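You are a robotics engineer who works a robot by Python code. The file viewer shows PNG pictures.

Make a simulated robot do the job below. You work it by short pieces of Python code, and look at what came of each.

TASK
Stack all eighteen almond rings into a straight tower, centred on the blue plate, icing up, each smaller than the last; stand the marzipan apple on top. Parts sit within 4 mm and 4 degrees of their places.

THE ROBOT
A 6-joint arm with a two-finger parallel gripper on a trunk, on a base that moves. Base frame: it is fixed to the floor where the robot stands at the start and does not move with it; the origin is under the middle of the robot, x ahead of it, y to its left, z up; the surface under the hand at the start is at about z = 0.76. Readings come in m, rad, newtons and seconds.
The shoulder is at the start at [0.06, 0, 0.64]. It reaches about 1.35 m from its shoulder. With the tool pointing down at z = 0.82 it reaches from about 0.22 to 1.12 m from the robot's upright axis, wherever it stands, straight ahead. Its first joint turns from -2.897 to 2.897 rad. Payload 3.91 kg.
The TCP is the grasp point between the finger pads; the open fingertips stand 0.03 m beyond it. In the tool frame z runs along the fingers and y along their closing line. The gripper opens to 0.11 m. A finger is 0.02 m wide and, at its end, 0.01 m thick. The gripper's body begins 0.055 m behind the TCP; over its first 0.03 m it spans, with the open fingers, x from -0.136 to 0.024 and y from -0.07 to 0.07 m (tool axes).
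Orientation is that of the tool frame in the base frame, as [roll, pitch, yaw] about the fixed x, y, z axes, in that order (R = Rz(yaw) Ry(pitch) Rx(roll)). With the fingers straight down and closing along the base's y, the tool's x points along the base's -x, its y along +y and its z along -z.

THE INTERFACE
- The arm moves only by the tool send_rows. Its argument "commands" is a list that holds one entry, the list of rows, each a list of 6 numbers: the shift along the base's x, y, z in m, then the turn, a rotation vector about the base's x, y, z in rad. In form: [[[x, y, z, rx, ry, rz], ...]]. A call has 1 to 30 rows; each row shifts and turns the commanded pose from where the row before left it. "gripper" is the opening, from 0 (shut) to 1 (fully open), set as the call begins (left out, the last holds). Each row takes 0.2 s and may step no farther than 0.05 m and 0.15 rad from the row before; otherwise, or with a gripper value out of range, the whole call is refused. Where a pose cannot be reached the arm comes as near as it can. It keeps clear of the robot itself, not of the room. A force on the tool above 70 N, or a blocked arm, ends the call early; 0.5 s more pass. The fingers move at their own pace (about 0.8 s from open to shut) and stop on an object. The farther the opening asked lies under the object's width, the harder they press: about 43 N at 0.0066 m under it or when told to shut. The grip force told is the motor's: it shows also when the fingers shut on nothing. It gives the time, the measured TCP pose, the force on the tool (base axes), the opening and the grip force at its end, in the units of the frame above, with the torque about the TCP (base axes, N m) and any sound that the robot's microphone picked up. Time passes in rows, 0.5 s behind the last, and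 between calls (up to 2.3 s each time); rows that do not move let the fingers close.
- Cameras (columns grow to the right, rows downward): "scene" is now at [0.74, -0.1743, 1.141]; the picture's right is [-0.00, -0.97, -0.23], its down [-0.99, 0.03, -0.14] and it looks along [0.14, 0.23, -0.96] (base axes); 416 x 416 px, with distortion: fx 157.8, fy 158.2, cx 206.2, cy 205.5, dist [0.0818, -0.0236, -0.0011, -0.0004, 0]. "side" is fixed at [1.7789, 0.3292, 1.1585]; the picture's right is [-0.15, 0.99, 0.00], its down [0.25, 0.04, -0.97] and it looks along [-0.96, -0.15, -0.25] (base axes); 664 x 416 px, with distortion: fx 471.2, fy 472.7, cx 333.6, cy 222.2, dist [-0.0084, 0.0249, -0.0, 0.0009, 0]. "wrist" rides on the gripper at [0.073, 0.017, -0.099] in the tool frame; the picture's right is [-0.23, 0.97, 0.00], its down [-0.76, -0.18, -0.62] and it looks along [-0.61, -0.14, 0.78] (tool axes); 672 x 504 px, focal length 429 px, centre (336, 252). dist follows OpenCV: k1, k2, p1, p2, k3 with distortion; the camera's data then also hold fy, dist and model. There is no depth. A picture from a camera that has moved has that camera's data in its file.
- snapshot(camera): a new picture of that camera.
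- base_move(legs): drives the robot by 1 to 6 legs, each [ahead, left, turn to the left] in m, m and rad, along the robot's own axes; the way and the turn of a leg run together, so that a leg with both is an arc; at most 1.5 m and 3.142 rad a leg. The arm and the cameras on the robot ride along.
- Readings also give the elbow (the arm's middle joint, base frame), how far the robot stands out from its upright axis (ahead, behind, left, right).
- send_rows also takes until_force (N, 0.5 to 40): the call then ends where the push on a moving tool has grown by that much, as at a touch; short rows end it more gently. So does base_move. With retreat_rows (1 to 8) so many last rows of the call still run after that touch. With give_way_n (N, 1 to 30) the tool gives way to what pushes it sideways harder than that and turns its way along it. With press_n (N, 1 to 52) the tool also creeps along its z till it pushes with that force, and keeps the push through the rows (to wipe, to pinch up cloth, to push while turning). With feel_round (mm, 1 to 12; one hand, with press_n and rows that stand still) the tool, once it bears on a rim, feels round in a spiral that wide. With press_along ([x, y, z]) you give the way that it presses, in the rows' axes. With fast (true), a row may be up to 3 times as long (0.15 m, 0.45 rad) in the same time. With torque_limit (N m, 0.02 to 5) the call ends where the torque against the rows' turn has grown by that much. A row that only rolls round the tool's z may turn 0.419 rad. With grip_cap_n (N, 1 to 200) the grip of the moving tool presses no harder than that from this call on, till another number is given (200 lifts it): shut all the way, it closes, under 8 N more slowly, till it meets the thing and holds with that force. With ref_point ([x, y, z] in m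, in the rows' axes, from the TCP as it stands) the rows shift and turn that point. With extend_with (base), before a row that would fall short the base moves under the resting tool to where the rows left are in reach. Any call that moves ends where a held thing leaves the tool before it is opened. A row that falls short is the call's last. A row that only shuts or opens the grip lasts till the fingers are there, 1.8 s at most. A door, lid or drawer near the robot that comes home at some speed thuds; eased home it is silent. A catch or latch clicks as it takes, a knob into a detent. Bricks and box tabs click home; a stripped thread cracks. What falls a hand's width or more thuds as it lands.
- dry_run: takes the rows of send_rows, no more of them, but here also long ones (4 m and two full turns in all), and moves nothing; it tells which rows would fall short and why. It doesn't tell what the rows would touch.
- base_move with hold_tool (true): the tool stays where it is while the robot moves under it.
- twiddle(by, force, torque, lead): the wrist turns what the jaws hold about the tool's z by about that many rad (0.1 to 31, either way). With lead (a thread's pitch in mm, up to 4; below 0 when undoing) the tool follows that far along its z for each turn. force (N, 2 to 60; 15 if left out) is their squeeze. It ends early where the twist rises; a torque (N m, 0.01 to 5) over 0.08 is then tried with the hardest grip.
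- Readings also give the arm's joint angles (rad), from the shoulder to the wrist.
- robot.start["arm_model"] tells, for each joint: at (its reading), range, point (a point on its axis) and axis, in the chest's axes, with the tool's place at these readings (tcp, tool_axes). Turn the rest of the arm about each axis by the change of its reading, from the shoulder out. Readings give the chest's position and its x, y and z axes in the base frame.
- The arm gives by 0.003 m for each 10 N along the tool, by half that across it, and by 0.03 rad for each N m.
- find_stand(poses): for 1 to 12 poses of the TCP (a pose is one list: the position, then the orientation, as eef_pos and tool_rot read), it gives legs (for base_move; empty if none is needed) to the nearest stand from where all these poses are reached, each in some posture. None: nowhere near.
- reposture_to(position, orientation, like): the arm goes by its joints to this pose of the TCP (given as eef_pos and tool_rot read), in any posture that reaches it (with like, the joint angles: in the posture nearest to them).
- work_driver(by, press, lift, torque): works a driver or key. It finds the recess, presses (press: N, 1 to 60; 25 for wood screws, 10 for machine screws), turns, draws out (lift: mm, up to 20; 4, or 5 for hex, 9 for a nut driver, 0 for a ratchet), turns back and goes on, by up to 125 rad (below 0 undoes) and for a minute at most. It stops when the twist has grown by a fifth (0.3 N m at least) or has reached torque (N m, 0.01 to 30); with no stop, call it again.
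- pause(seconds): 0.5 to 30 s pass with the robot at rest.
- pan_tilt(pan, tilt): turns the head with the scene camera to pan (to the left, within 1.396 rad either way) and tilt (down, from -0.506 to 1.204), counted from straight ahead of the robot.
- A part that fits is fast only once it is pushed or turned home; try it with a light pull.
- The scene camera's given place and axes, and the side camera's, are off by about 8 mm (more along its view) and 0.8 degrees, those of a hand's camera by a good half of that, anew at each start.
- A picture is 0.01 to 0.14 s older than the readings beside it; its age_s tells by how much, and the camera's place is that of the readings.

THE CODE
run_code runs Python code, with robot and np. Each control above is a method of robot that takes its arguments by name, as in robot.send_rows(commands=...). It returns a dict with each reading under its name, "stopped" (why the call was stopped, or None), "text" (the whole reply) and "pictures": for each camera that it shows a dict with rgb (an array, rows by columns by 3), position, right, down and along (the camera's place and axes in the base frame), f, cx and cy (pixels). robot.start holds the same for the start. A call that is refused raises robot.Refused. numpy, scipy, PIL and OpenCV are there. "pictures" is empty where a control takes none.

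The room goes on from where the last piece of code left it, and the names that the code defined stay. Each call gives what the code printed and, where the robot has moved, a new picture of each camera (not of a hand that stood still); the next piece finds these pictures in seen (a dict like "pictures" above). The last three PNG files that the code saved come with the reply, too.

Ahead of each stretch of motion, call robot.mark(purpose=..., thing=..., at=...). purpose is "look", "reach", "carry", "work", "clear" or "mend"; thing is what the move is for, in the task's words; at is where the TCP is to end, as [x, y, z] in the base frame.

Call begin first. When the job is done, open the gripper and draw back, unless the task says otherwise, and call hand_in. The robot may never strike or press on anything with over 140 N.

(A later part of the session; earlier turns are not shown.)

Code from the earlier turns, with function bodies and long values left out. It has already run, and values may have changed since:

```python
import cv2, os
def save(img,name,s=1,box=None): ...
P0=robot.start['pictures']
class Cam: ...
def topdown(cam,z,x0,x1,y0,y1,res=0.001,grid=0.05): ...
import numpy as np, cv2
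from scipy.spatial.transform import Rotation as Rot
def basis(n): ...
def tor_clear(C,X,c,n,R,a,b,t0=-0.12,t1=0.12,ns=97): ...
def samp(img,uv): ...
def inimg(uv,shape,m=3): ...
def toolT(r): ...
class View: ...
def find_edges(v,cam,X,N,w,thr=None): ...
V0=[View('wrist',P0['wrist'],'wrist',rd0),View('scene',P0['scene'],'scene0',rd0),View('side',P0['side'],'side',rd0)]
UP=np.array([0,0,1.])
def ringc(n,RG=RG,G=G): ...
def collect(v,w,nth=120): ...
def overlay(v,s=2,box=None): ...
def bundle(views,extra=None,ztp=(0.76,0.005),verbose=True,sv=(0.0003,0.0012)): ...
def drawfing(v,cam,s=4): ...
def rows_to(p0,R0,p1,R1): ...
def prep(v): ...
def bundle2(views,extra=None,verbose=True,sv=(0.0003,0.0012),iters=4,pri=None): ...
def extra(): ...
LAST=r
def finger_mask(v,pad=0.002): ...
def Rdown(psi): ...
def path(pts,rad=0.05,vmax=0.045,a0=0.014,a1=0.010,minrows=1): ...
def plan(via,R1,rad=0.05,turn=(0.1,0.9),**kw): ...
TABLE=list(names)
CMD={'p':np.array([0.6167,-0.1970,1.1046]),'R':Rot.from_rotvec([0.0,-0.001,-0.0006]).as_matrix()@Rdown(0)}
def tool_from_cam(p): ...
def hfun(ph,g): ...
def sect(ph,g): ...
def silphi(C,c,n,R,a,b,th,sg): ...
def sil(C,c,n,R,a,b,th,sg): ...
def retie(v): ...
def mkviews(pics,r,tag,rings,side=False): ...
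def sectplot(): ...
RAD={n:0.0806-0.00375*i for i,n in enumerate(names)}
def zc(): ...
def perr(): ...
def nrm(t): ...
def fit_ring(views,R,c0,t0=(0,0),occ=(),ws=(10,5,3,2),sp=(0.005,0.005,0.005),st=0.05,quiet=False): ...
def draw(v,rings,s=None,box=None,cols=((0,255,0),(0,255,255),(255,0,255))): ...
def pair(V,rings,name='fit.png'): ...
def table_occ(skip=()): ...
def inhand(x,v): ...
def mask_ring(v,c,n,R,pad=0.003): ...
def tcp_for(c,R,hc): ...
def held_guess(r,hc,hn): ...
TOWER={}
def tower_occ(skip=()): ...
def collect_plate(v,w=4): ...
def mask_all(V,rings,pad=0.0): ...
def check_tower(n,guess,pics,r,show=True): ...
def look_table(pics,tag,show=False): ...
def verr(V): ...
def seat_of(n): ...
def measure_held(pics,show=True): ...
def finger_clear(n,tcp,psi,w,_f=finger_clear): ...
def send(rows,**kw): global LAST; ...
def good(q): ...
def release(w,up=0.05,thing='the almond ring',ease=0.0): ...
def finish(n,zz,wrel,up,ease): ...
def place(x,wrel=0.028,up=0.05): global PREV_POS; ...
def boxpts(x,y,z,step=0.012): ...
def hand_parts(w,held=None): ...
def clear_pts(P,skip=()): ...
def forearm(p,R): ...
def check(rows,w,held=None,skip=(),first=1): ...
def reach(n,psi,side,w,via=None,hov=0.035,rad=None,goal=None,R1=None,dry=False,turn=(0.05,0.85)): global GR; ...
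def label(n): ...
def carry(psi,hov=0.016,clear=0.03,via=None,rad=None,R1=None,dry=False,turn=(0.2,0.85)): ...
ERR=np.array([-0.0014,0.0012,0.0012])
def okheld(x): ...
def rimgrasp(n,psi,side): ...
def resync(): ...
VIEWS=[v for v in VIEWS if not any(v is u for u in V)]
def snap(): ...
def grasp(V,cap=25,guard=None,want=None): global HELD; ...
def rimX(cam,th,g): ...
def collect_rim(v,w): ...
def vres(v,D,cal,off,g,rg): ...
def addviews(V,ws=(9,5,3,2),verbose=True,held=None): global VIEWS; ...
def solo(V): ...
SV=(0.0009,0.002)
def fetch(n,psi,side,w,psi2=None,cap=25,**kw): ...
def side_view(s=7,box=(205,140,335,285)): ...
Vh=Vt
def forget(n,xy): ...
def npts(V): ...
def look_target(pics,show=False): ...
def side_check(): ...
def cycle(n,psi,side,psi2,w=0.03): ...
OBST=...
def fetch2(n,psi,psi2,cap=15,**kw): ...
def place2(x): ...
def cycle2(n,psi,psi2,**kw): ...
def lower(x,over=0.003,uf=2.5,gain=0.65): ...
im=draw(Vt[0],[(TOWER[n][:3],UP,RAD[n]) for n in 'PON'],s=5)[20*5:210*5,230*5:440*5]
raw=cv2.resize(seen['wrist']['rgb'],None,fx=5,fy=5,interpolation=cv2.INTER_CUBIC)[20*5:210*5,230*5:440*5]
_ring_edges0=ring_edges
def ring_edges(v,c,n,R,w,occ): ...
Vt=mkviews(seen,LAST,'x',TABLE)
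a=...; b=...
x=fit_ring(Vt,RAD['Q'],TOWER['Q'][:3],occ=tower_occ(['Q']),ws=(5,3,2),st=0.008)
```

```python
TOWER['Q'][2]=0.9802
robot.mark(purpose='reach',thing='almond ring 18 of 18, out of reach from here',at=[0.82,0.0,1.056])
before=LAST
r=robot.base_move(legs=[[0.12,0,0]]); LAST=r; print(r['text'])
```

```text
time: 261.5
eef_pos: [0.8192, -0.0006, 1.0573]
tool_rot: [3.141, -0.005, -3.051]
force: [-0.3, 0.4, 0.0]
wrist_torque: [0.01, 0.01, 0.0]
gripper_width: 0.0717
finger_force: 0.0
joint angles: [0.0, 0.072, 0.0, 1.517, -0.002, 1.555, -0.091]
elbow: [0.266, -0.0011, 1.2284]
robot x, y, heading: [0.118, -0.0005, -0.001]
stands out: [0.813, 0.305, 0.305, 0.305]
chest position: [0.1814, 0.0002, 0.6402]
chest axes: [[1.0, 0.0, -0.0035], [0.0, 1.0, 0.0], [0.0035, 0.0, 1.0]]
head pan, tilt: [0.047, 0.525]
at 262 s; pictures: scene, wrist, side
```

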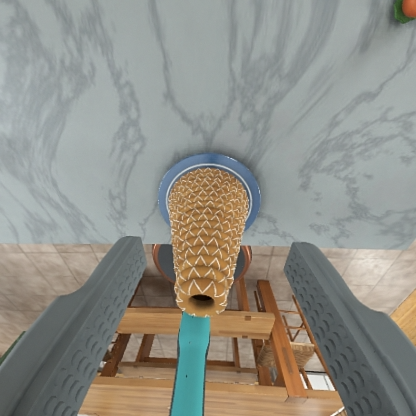

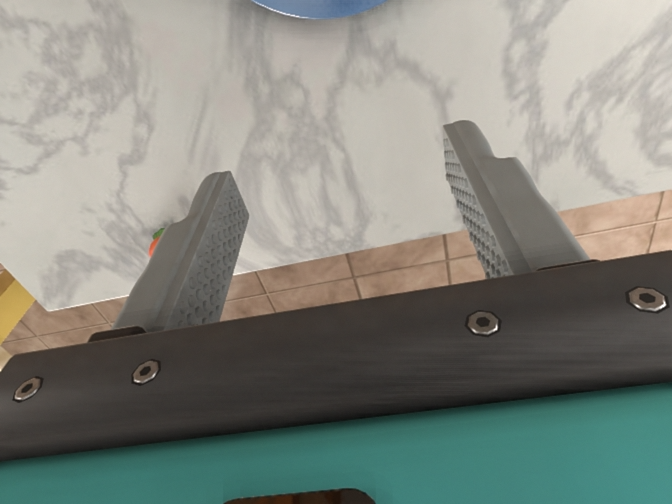

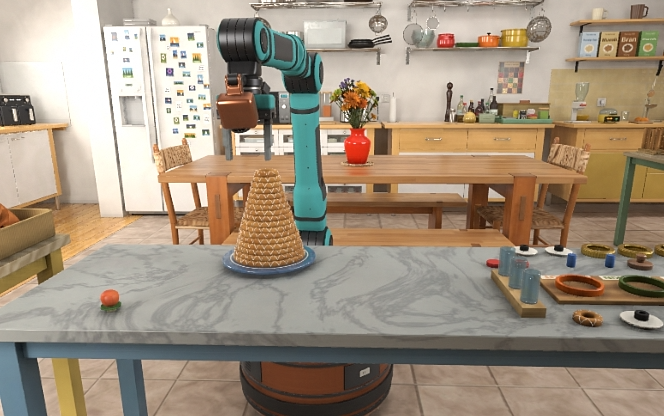

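```python
Vb=mkviews(seen,LAST,'base',TABLE); mask_all(Vb,tower_occ(),0.001)
SV0=SV; SV=(0.005,0.0015)
for w in (8,4,2):
    for v in Vb: collect(v,w); collect_plate(v,3); collect_rim(v,w)
    solo(Vb)
SV=SV0
print(np.round(Vb[0].off*1000,1),[None if v.robs is None else len(v.robs[0]) for v in Vb])
pair(Vb,[(TOWER[n][:3],UP,RAD[n]) for n in 'QPO'])
def forearm(p,R):
    w=p-R[:,2]*0.205; s=np.array([0.18,0,0.64]); v=w-s; L=np.linalg.norm(v); l1,l2=0.595,0.549
    h=np.array([v[0],v[1],0]); h/=np.linalg.norm(h); el=np.arctan2(v[2],v@h)+np.arccos(np.clip((l1*l1+L*L-l2*l2)/(2*l1*L),-1,1))
    e=s+l1*(np.cos(el)*h+np.sin(el)*UP); return w+np.linspace(0,1,30)[:,None]*(e-w)
resync(); print(np.round(Rot.from_matrix(toolT(LAST)[0]@CMD['R'].T).as_rotvec()*1000))
OBST+=[('board',0.79,0.70,0.055,0.79),('board',0.83,0.66,0.03,0.772),('board',0.83,0.72,0.03,0.772)]
for a in (5,20,35):
    rows=reach('R',np.radians(a),0,0.067,hov=0.03,dry=True)
print(robot.dry_run(commands=[rows.tolist()+[[0,0,-0.03,0,0,0]]])['text'])
```

```text
[-0.4 -0.9  0.8 -0.  -0.6  0. ] [31, 143]
[0. 5. 3.]
R [0.9313 0.6621 0.7905] [[('R', 9.0), ('plate', 614.3)], [('R', 9.0), ('plate', 543.8)]]
  clearance fingers 17(rack r23), body 28(tube r23), head 57(tube r23), cam 75(tube r23), arm 116(tube r23)
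  at grasp {'fingers': ('rack', 7), 'body': ('tube', -2), 'head': ('top', 35), 'cam': ('tube', 57)} arm 92
R [0.9313 0.6621 0.7905] [[('R', 9.1), ('plate', 607.7)], [('R', 9.1), ('plate', 547.8)]]
  clearance fingers 19(rack r23), body 30(tube r23), head 58(top r23), cam 61(tube r23), arm 116(tube r23)
  at grasp {'fingers': ('rack', 10), 'body': ('tube', 9), 'head': ('top', 29), 'cam': ('tube', 37)} arm 92
R [0.9313 0.6621 0.7905] [[('R', 9.1), ('plate', 599.7)], [('R', 9.1), ('plate', 554.6)]]
  clearance fingers 21(R r21), body 38(tube r21), head 56(top r21), cam 56(tube r21), arm 116(tube r21)
  at grasp {'fingers': ('rack', 19), 'body': ('tube', 26), 'head': ('top', 26), 'cam': ('tube', 28)} arm 92
every row is in reach
at 262 s; pictures: scene, wrist, side, fit.png
```

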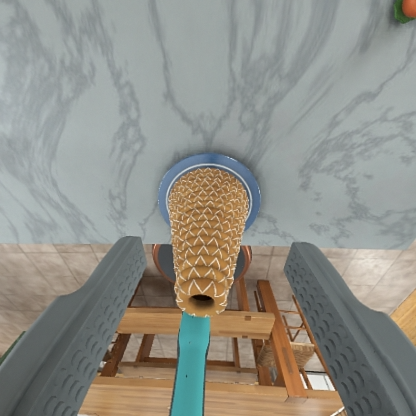

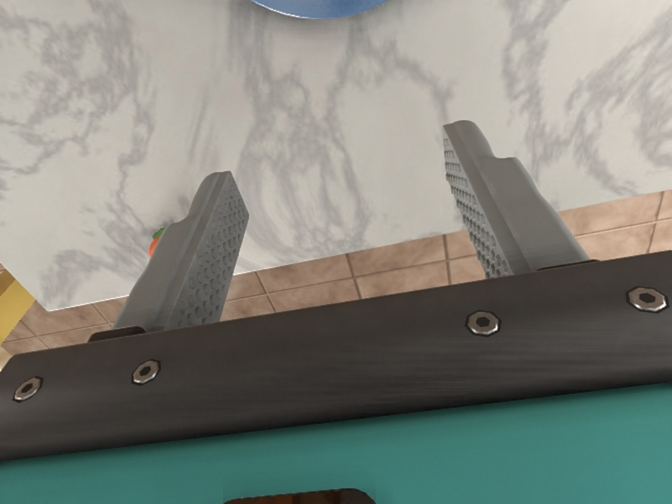

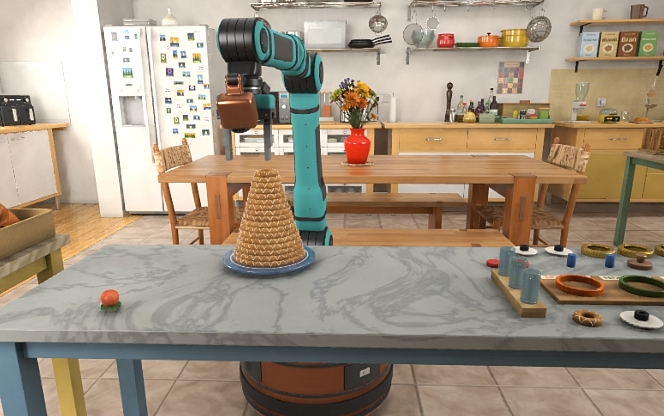

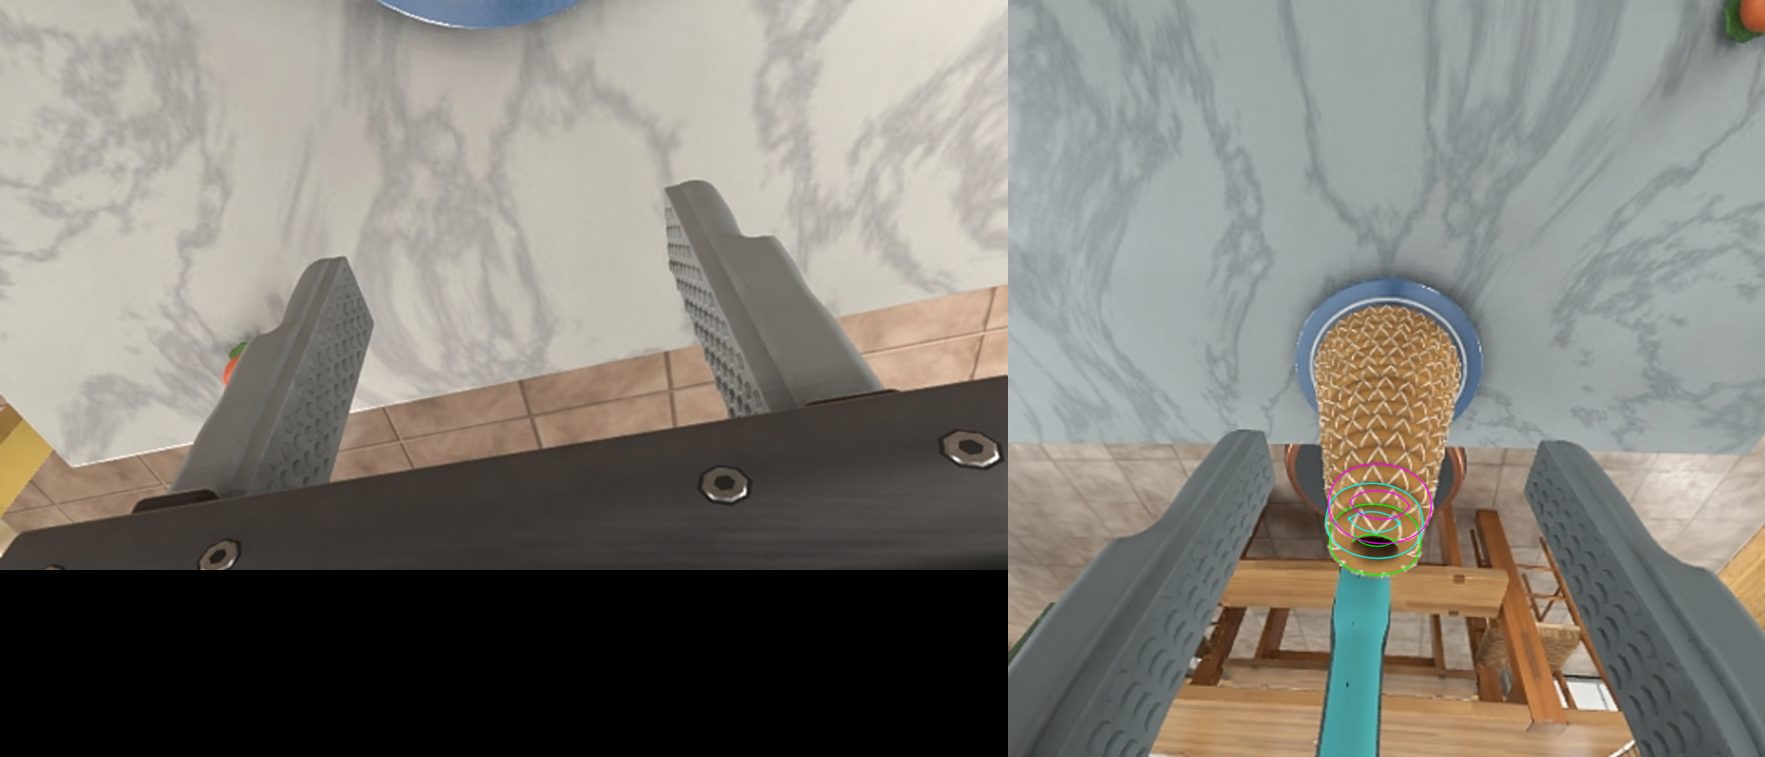

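```python
g=rimgrasp('R',0,0); via=[np.r_[g[:2]-ERR[:2],1.0]]; rad=[(0.3,0.09)]
rows=reach('R',np.radians(42),0,0.067,hov=0.03,via=via,rad=rad,dry=True,turn=(0.05,0.7))
c=check(rows,0.067,skip=('R','rack','board','top'))
print(side_check())
if c>0.035:
    reach('R',np.radians(42),0,0.067,hov=0.03,via=via,rad=rad,turn=(0.05,0.7)); V=look_target(snap(),show=True)
```

```text
R [0.9313 0.6621 0.7905] [[('R', 9.0), ('plate', 595.7)], [('R', 9.0), ('plate', 558.6)]]
  clearance fingers 21(R r21), body 43(tube r21), head 56(top r21), cam 55(tube r21), arm 116(tube r21)
  at grasp {'fingers': ('rack', 25), 'body': ('tube', 32), 'head': ('top', 26), 'cam': ('tube', 26)} arm 92
  clearance fingers 51(tube r19), body 43(tube r21), head 92(tube r21), cam 55(tube r21), arm 116(tube r21)
{'R': 1.0}
R [0.9313 0.6621 0.7905] [[('R', 9.0), ('plate', 595.7)], [('R', 9.0), ('plate', 558.6)]]
  clearance fingers 21(R r21), body 43(tube r21), head 56(top r21), cam 55(tube r21), arm 116(tube r21)
  at grasp {'fingers': ('rack', 25), 'body': ('tube', 32), 'head': ('top', 26), 'cam': ('tube', 26)} arm 92
t 267.3 n22 [0.9313, 0.6614, 0.8214] err [-1.4  0.5  2.1] [-5.  3.  4.] F [-0.1, -0.2, -0.4] T [0.0, 0.02, -0.05] w 0.0671 0.0  
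  ring [929.7 663.1 765.2] tilt deg [-0.06 -0.05] sd [0.1  0.1  0.21] [0.22 0.22] [(186, 0.85), (99, 0.87)]
  off the map by [-1.6  1.   1.1] in tool [-0.2  2.4 56.2]
at 267 s; pictures: scene, wrist, side, tgt.png
```

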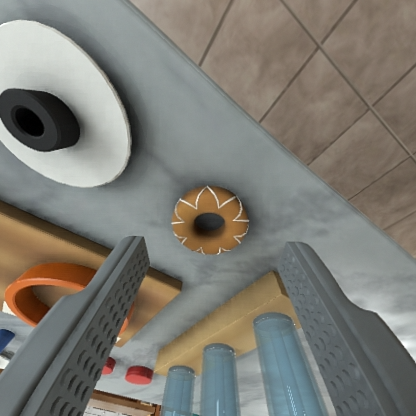

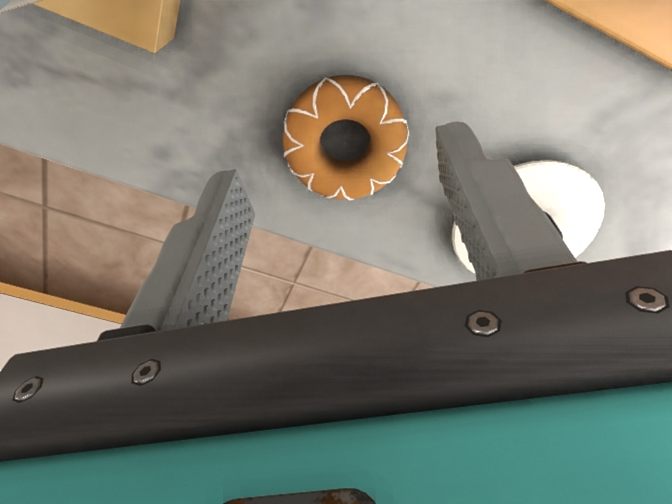

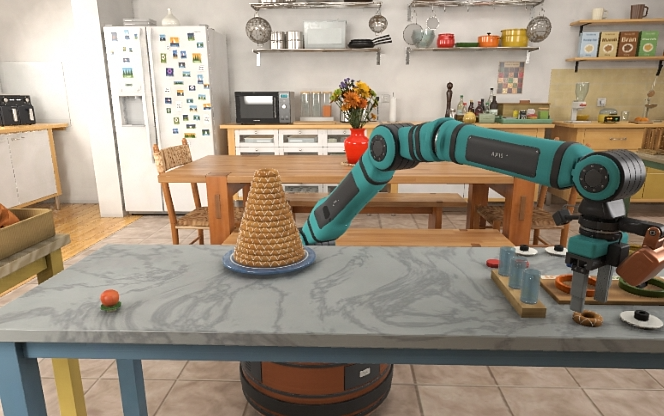

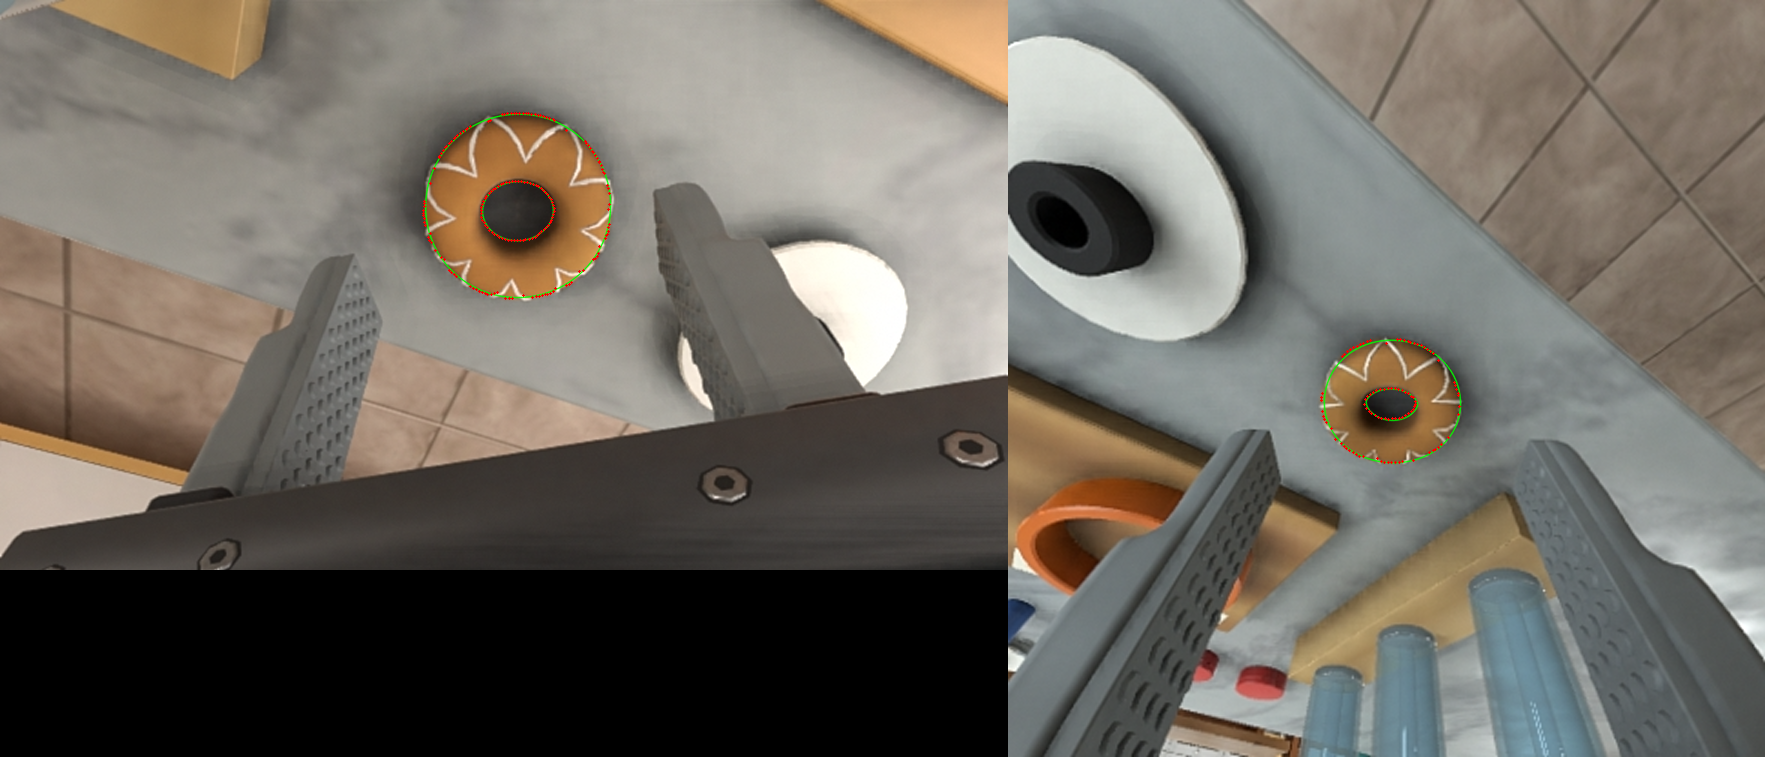

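```python
Vt,x=grasp(V,15,guard=4); print(npts(Vt))
D=2*(RAD['R']+0.0075)
if D-0.005<LAST['gripper_width']<D+0.003:
    R1=Rdown(0.0); tp=seat_of('R')-R1@HELD['hc']; p=CMD['p']; top=tp[2]+0.016+0.03
    via=[np.r_[p[:2],top],np.r_[tp[:2]-ERR[:2],top]]; rad=[(0.17,0.2),(0.08,0.03)]
    rows=carry(0.0,via=via,rad=rad,dry=True,turn=(0.25,0.85)); c=check(rows[:-4],D,(HELD['hc'],RAD['R']),skip=('rack','board','top'),first=0)
    if c>0.024:
        carry(0.0,via=via,rad=rad,turn=(0.25,0.85)); x,Vt=measure_held(snap())
```

```text
shift [ -1.5   1.8 -29.9]
t 269.1 n5 [0.9292, 0.6628, 0.7907] err [-2.   0.1  1.4] [-5.  3.  4.] F [0.2, 0.4, 1.1] T [0.0, -0.02, -0.03] w 0.0671 0.0  
t 270.8 n1 [0.9294, 0.6632, 0.7906] err [-1.8  0.5  1.3] [-4.  2.  4.] F [0.1, -0.6, -0.7] T [-0.02, -0.04, -0.02] w 0.049 12.1  
  ring [929.5 663.1 764.5] tilt deg [-0.37 -0.44] sd [0.09 0.09 0.11] [0.44 0.5 ] [(174, 0.8), (113, 0.87)]
  in hand [-0.1 -0.1 26.1] [ 0.014 -0.003 -1.   ]
[174, 113]
  clearance fingers 46(tower r22), body 69(tube r3), head 89(top r3), cam 88(tube r3), held 44(tower r22), arm 136(tube r3)
  clearance fingers 46(tower r22), body 32(tube r0), head 92(tube r0), cam 30(tube r0), held 44(tower r22), arm 95(tube r0)
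  clearance fingers 46(tower r22), body 69(tube r3), head 89(top r3), cam 88(tube r3), held 44(tower r22), arm 136(tube r3)
t 277.3 n27 [0.7001, -0.0012, 1.0356] err [-1.  0.  2.] [-1.  5.  2.] F [0.1, -0.2, -0.3] T [-0.03, 0.01, -0.01] w 0.0488 12.4  
  off [-0.2 -0.1 -0.7  0.1  0.2  0. ] [('wr', 67, 0, 67, 0.18), ('sc', 146, 0, 146, 0.18)] plate 0.6998 -0.0001
  ring [ 698.1   -1.  1011.5] tilt deg [-0.09  0.07] sd [0.09 0.08 0.14] [0.38 0.49] [(88, 0.34), (19, 0.57)]
  in hand [ 1.6  0.2 23.4] [ 0.007  0.001 -1.   ] to seat [  1.7   0.9 -18.8]
at 277 s; pictures: scene, wrist, side, fit.png
```

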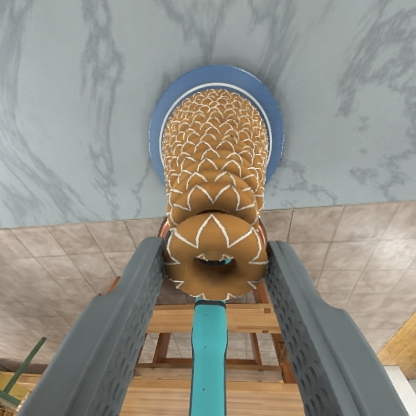

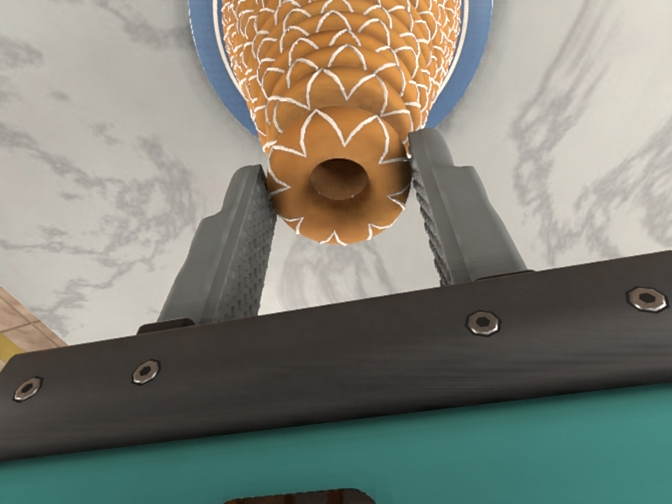

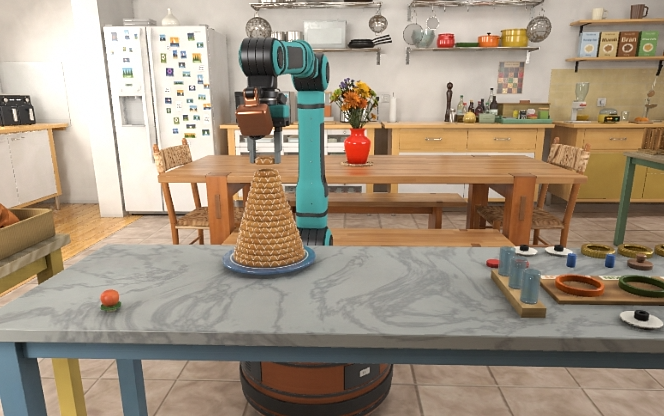

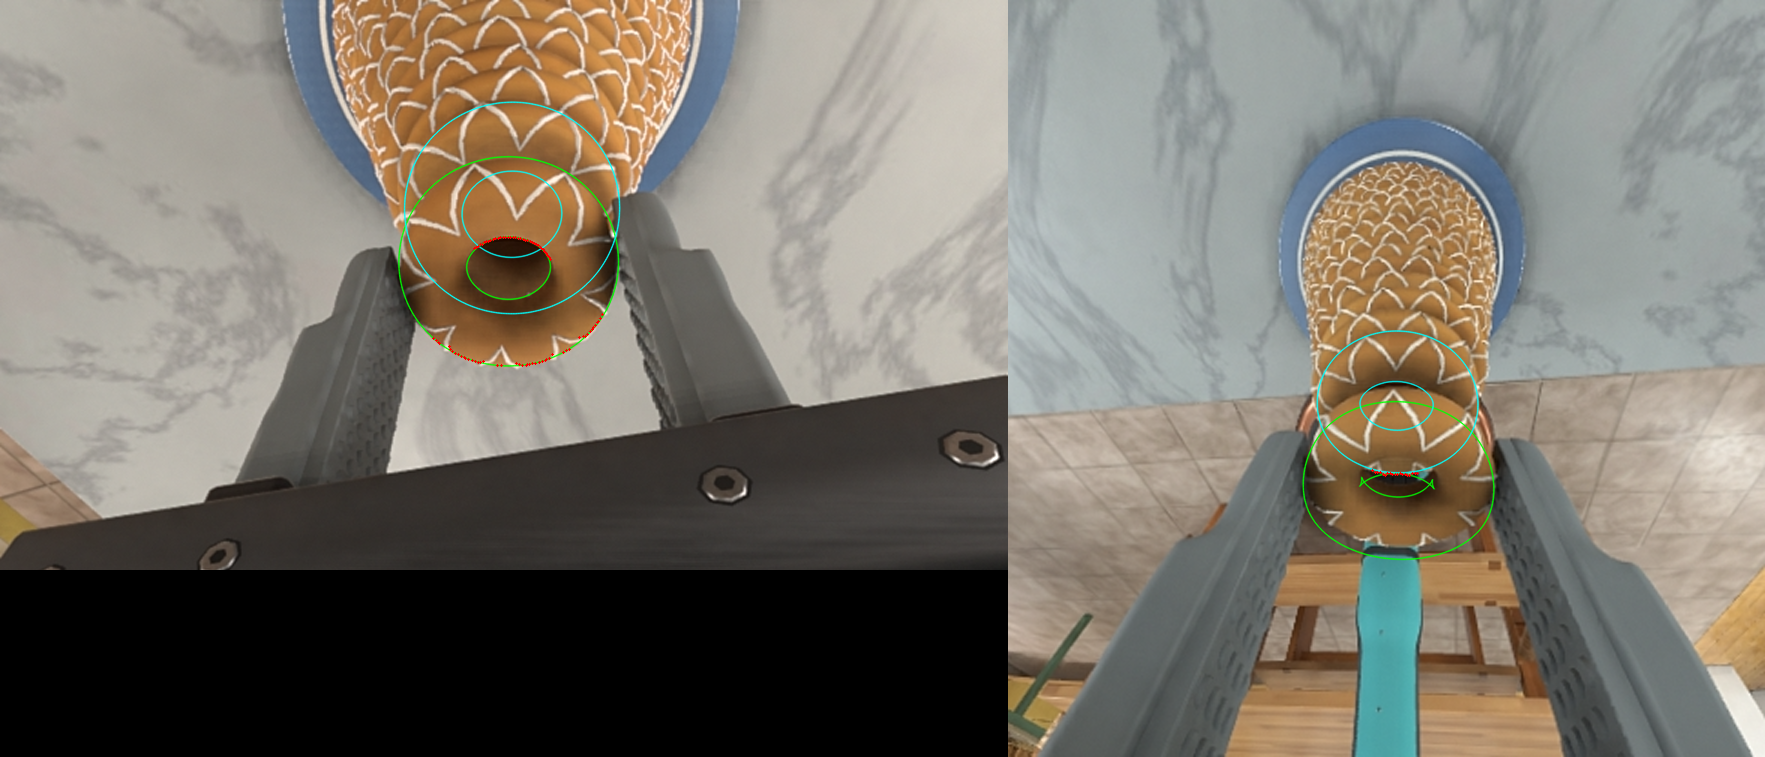

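```python
Rt,pt=toolT(LAST); off=Vt[0].off; c=pt+off[:3]+Rot.from_rotvec(off[3:]).as_matrix()@Rt@HELD['hc']; x=np.r_[c,0,0]; print(np.round(c*1000,1),np.round((seat_of('R')-c)*1000,1))
_re=ring_edges; ring_edges=_ring_edges0
x=fit_ring(Vt,RAD['R'],c,occ=tower_occ(),ws=(3,2,2),st=0.01,sp=(0.001,0.001,0.001)); print(np.round(inhand(x,Vt[0])[0]*1000,1))
pair(Vt,[(x[:3],nrm(x[3:]),RAD['R'])]+tower_occ()[-1:],'fit2.png'); ring_edges=_re
```

```text
[ 699.9   -1.4 1008.7] [ -0.    1.2 -16. ]
  ring [ 700.2   -1.5 1008.9] tilt deg [0.03 0.04] sd [0.16 0.14 0.12] [0.55 0.56] [(51, 0.22), (17, 0.21)]
[-0.4 -0.2 26. ]
at 277 s; pictures: fit2.png
```

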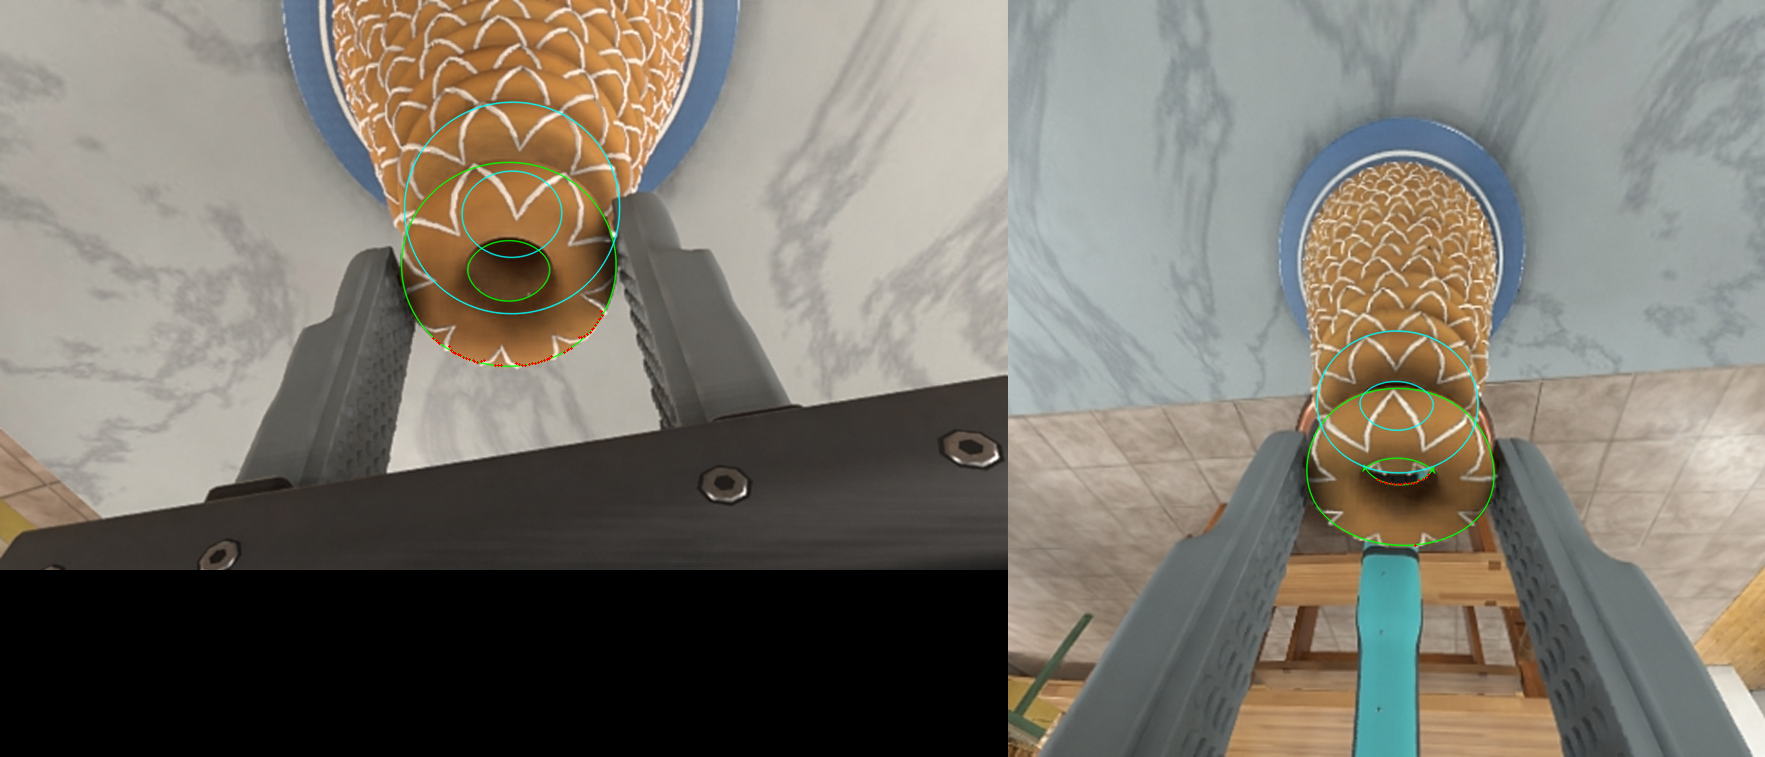

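```python
q=place2(x)
p=robot.snapshot(camera='side')['pictures']['side']
a=cv2.resize(p['rgb'][280:320,90:130],None,fx=20,fy=20,interpolation=cv2.INTER_CUBIC); b=cv2.resize(P0['scene']['rgb'][92:132,241:281],None,fx=20,fy=20,interpolation=cv2.INTER_CUBIC)
save(np.hstack([a,b]),'apple.png')
```

```text
t 279.7 n11 [0.701, 0.0005, 1.0183] err [0.1 0.8 4.9] [-1.  5.  2.] F [-0.3, 1.3, 0.0] T [0.01, -0.02, 0.03] w 0.0488 11.7 STOP stopped in row 10: the force on the tool changed by as much as was ask 
  at touch [701.1   0.2 991.6]
t 281.6 n6 [0.7009, 0.0012, 1.0685] err [-1.1  0.7  2.2] [-1.  5.  2.] F [-0.1, 0.4, -0.2] T [0.0, 0.02, 0.0] w 0.0637 0.1  
  off [-0.4 -1.   0.6 -1.5  0.3  0. ] [('wr', 74, 0, 74, 0.21), ('sc', 154, 0, 154, 0.18)] plate 0.6998 -0.0001
  ring [700.1   0.1 990.6] tilt deg [0.7  0.02] sd [0.14 0.14 0.21] [1.02 1.1 ] [(45, 0.2), (52, 0.28)]
  plate pts [0, 0] off centre mm [0.3 0.2] z over plate 215.9
  pitch 10.4
at 282 s; pictures: scene, wrist, side, placed.png, apple.png
```

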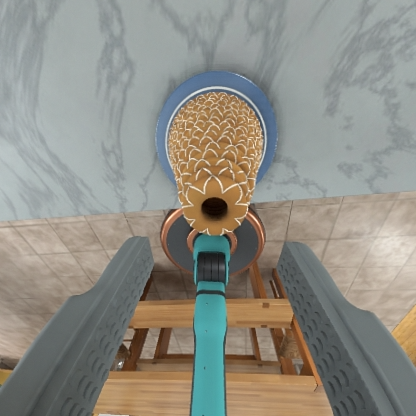

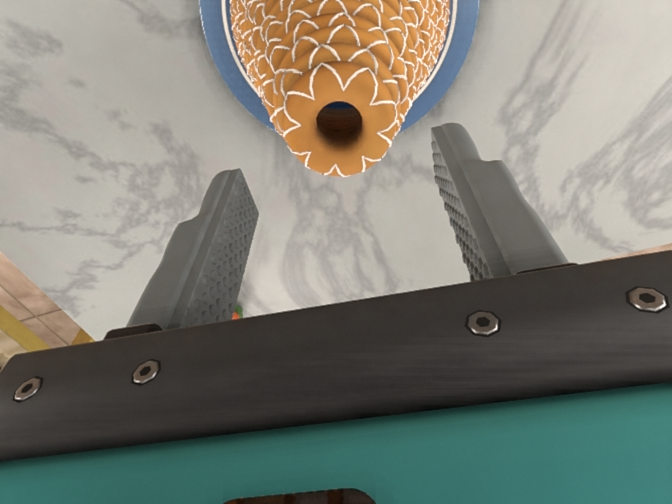

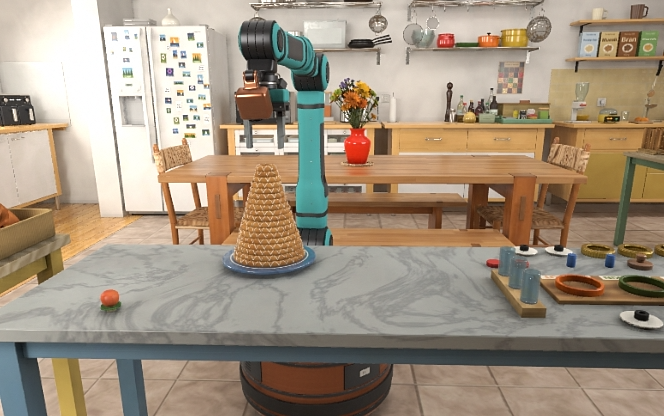

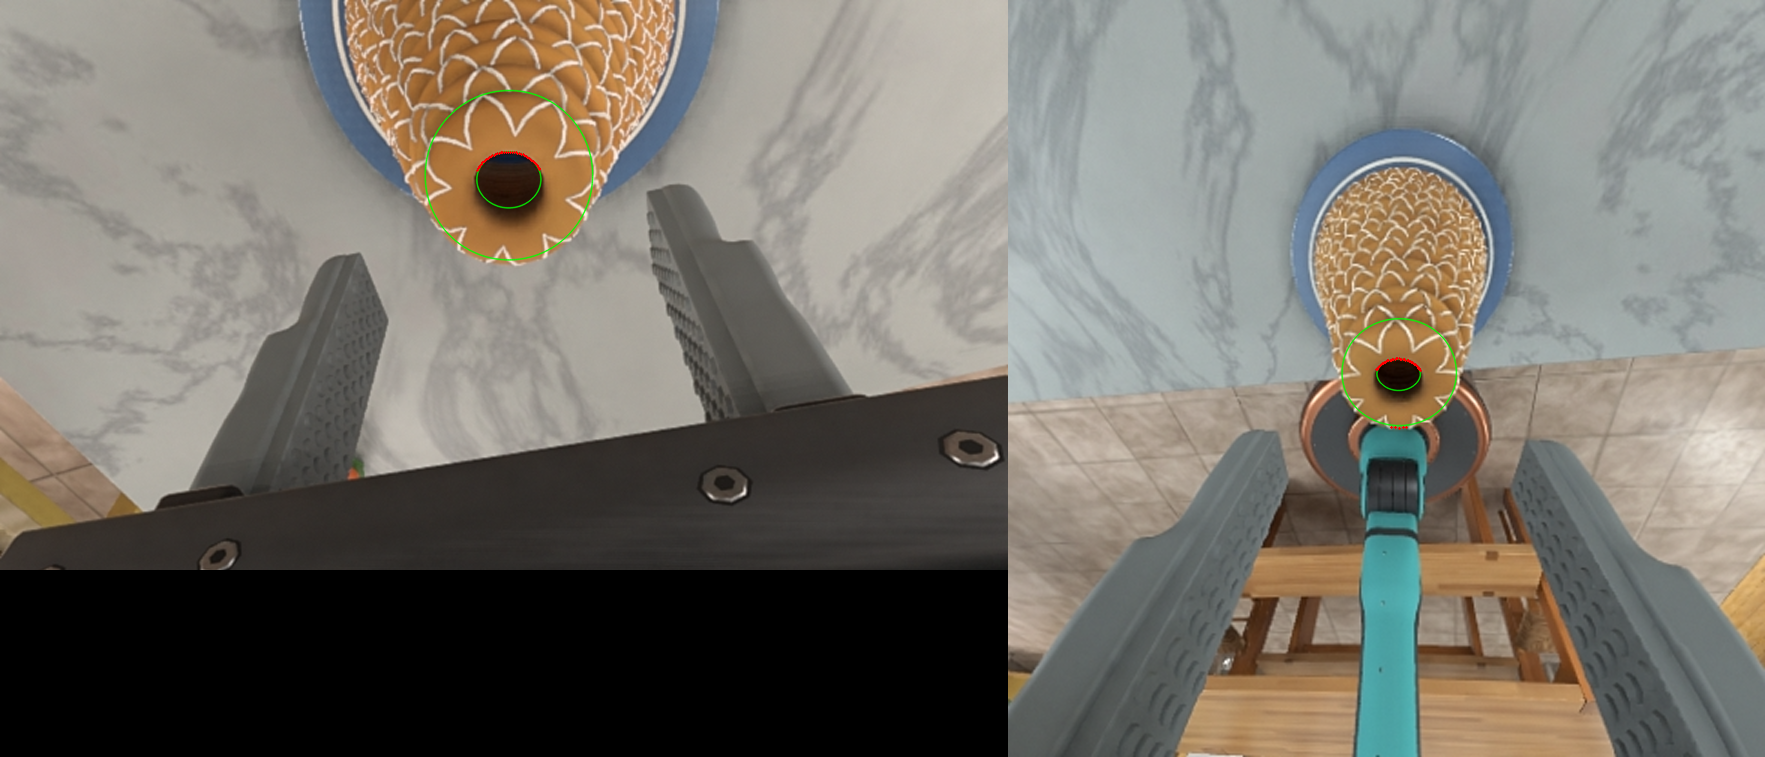

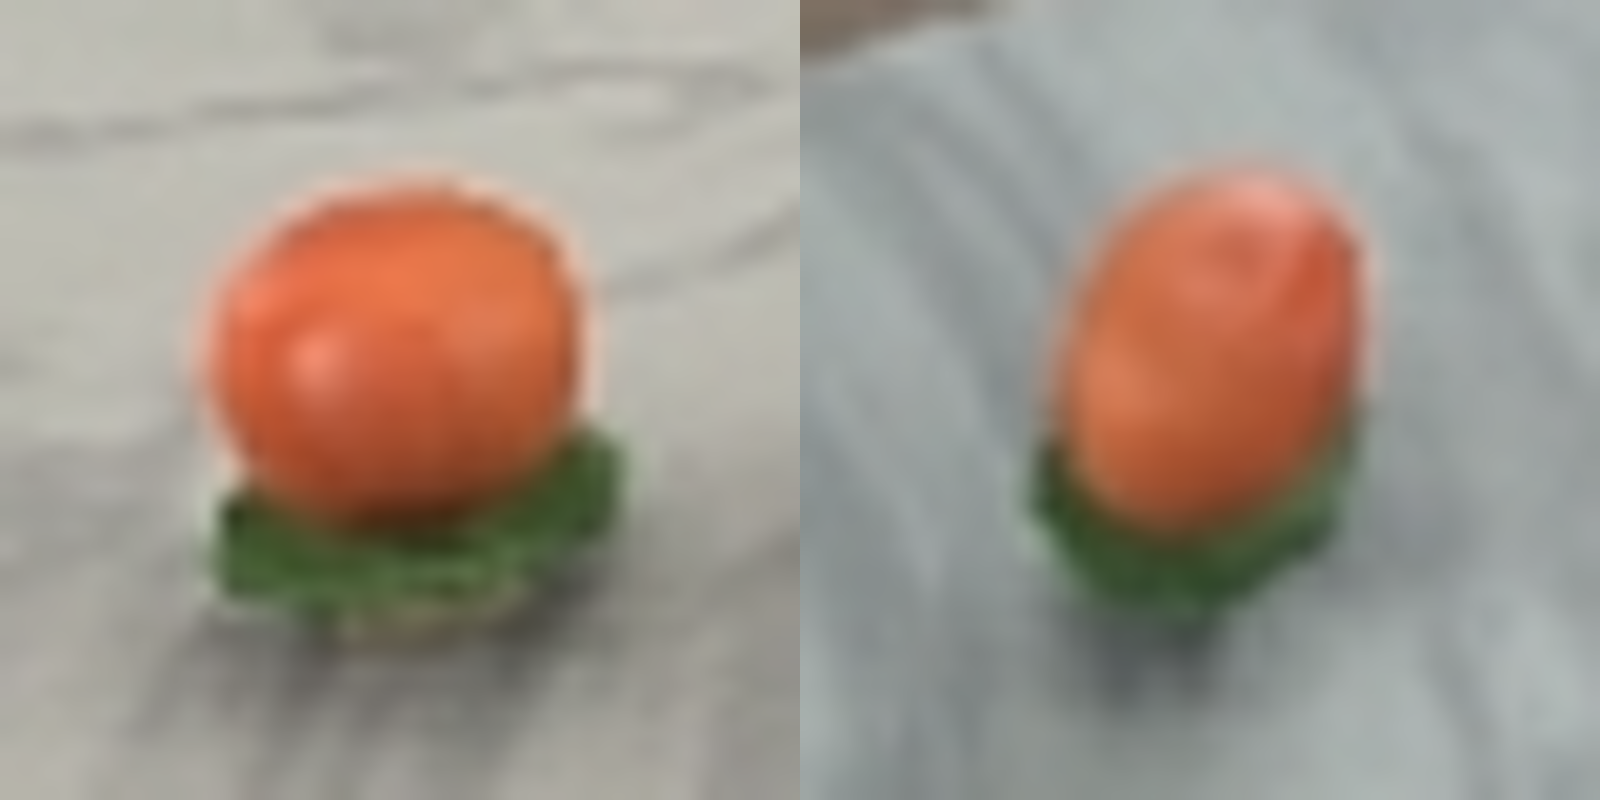

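```python
TOWER['R'][2]=0.9924
def tri(obs):
    A=np.zeros((3,3)); b=np.zeros(3)
    for cam,uv in obs:
        d=cam.ray(np.array(uv,float)); M=np.eye(3)-np.outer(d,d); A+=M; b+=M@cam.t
    X=np.linalg.solve(A,b); return X,[np.round(cam.proj(X)-uv,1) for cam,uv in obs]
AP,e=tri([(V0[2].cam(),(109.5,297.75)),(V0[1].cam(),(261.0,109.0))]); print(AP,e)
cs=V0[2].cam()
def onaxis(cam,uv,c):
    d=cam.ray(np.array(uv,float)); k=((c[:2]-cam.t[:2])@d[:2])/(d[:2]@d[:2]); X=cam.t+k*d; return np.round([np.linalg.norm(X[:2]-c[:2]),X[2]],4)
for nm,u in dict(left=(210,365),right=(585,340),top=(410,185),leafL=(215,545),leafR=(625,470),footL=(315,620),footR=(530,590),footB=(420,645)).items(): print(nm,onaxis(cs,(90+u[0]/20-.5,280+u[1]/20-.5),AP))
tiles=[]
for v in VIEWS+Vh+Vb:
    if v.name=='side': continue
    cam=v.cam(); q=(AP-cam.t)@cam.R
    if q[2]<0.03 or np.hypot(q[0],q[1])>1.7*q[2]: continue
    uv=cam.proj(AP); px=0.033*cam.fx/q[2]
    if inimg(uv,v.nc.shape,0) and samp(v.mask,uv[None])[0]>0.5: print(v.name,v.tag,np.round(uv),round(px))
```

```text
[ 1.01775377 -0.22283015  0.78431071] [array([-0.3, -0.1]), array([-0.2,  0.2])]
left [0.0155 0.7875]
right [0.0166 0.7835]
top [0.0033 0.8019]
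leafL [0.0172 0.7695]
leafR [0.0186 0.7695]
footL [0.0097 0.76  ]
footR [0.009 0.759]
footB [0.0011 0.7554]
scene  [261. 109.] 14
at 282 s; pictures: none, as the robot has not moved
```

```python
print(sorted(os.listdir('.'))[:60], len(os.listdir('.')))
acc=np.mean([robot.snapshot(camera='side')['pictures']['side']['rgb'].astype(float) for i in range(4)],0)
np.set_printoptions(linewidth=250)
sub=acc[303:315,100:122]
print(np.round(sub[...,0]-sub[...,2]).astype(int)); print(np.round(sub[...,0]).astype(int))
save(cv2.resize(np.clip((acc[284:318,93:127]-30)*1.4,0,255).astype(np.uint8),None,fx=28,fy=28,interpolation=cv2.INTER_LANCZOS4),'apple2.png')
```

```text
['.link', '.mark', '.new', '.shown', 'a.png', 'apple.png', 'b.png', 'c.png', 'cmp.png', 'f1.png', 'fit2.png', 'hover.png', 'left.png', 'now.json', 'o1.png', 'o2.png', 'o3.png', 'pics', 'placed.png', 'printed.txt', 's1.png', 's2.png', 'scene0.png', 'sd.png', 'sec.png', 'side.png', 'side0.png', 'td_scene.png', 'td_side.png', 'td_wrist.png', 'tgt.png', 'top.png', 'wrist0.png'] 33
[[ 19  41  74 102 114 115 113 110 107 104 101  99  96  93  88  79  64  44  28  20  16  13]
 [ 14  28  52  75  90  97  98  97  93  88  84  81  77  73  66  54  40  28  20  17  15  13]
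 [ 13  20  32  48  61  70  74  74  71  66  62  58  54  49  42  33  25  19  16  16  14  11]
 [ 12  16  22  28  36  42  46  48  45  42  38  35  32  30  26  22  18  16  14  12  11  10]
 [ 12  16  19  20  23  25  28  28  27  25  24  22  21  20  20  18  16  13  11  10  10  10]
 [ 12  15  17  18  18  20  20  20  20  20  20  19  19  20  20  19  16  11   8   8   8  10]
 [ 10  12  14  14  16  17  18  20  21  22  22  22  22  22  22  20  15  10   8   8   9   9]
 [  9  10  10  10  12  13  17  21  24  25  25  24  24  23  21  18  12   9   8   8   9  10]
 [  8   8   8   7   8  10  14  19  23  24  24  22  20  18  15  12   9   8   8   9  10  10]
 [  9   8   8   7   7   8  11  14  16  17  16  14  13  11   9   8   8   8   9   9  10  10]
 [  9   8   8   8   8   8   8  10  10  10   9   9   8   7   7   7   8   8   9   9   9   9]
 [  8   9   8   8   8   8   8   8   8   7   7   7   7   7   7   7   8   8   8   9   9   9]]
[[194 205 170 163 161 155 150 152 149 144 141 138 133 130 127 119 104  82  65  70  84 144]
 [190 161 116 129 139 138 136 133 130 126 122 117 110 103  98  88  76  67  62  63  82 145]
 [174  74  72  89 104 111 112 106  94  87  84  80  74  74  77  72  62  60  62  63  82 137]
 [160  67  64  71  77  85  84  78  69  66  60  60  62  72  72  64  61  65  63  61  94 130]
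 [132  80  65  64  66  72  74  69  70  64  56  54  53  60  70  82  77  79  78  96 111 131]
 [127  79  71  71  62  63  66  66  72  80  77  80  81  87  80  86  72  74  84  94 113 130]
 [153  90  78  78  84  78  80  80  81  84  78  76  68  81  88 101  86  73  80  93 118 131]
 [135 135 119 110  93  74  72  90  88  96 105 103  96  96 101  92  80  82  94 112 131 139]
 [123 116 113 109 100  83  82 105  99  99 100  95  89  91  86  78  78  88 104 116 126 136]
 [129 119 115 114 101  90  85  98 100 100  96  94  94 101  98  90  94 103 115 124 128 138]
 [138 130 123 121 109  99 101 117 116 113 110 114 113 109 106  98 108 123 141 141 140 148]
 [139 128 128 124 110 108 114 119 117 112 114 117 117 112 112 110 121 136 147 144 146 155]]
at 282 s; pictures: apple2.png
```

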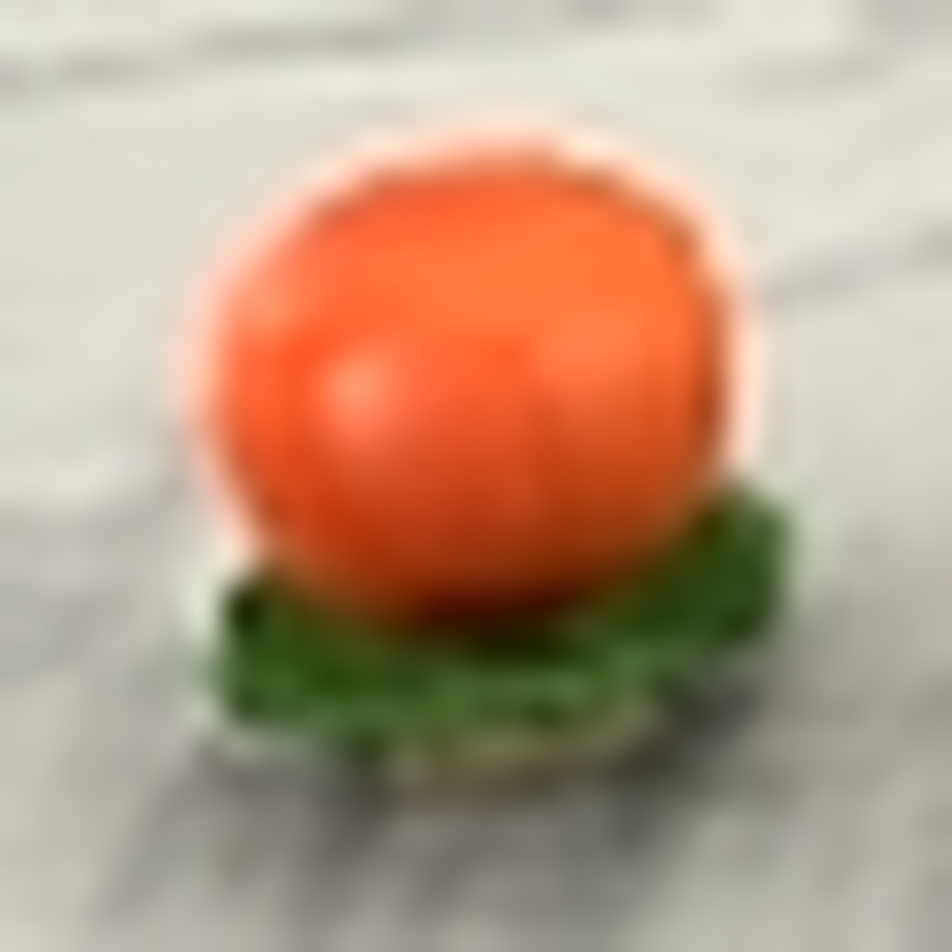

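```python
OBST[:]=[o for o in OBST if o[0]!='apple']+[('apple',AP[0],AP[1],0.019,0.802)]
resync(); g=np.array([AP[0],AP[1],AP[2]-0.007+0.03]); psiA=np.radians(-15)
via=[np.r_[g[:2]-ERR[:2],CMD['p'][2]]]; rad=[(0.22,0.13)]
rows=reach('apple',psiA,0,0.055,goal=g,hov=0.04,via=via,rad=rad,dry=True)
c=check(rows,0.055,skip=('apple',))
if c>0.035: reach('apple',psiA,0,0.055,goal=g,hov=0.04,via=via,rad=rad)
```

```text
apple [ 1.0178 -0.2228  0.8073] 
  clearance fingers 18(apple r16), body 97(apple r16), head 72(apple r16), cam 124(apple r16), arm 89(tower r16)
  at grasp {'fingers': ('apple', 9), 'body': ('apple', 57), 'head': ('apple', 33), 'cam': ('apple', 84)} arm 77
  clearance fingers 39(tower r1), body 121(tower r1), head 97(tower r1), cam 147(tower r1), arm 89(tower r16)
apple [ 1.0178 -0.2228  0.8073] 
  clearance fingers 18(apple r16), body 97(apple r16), head 72(apple r16), cam 124(apple r16), arm 89(tower r16)
  at grasp {'fingers': ('apple', 9), 'body': ('apple', 57), 'head': ('apple', 33), 'cam': ('apple', 84)} arm 77
t 286.2 n17 [1.0162, -0.2238, 0.8471] err [-3.   0.2  1. ] [3. 6. 6.] F [0.2, 0.6, 0.4] T [-0.04, -0.02, 0.0] w 0.055 0.0
at 286 s; pictures: scene, wrist, side
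```

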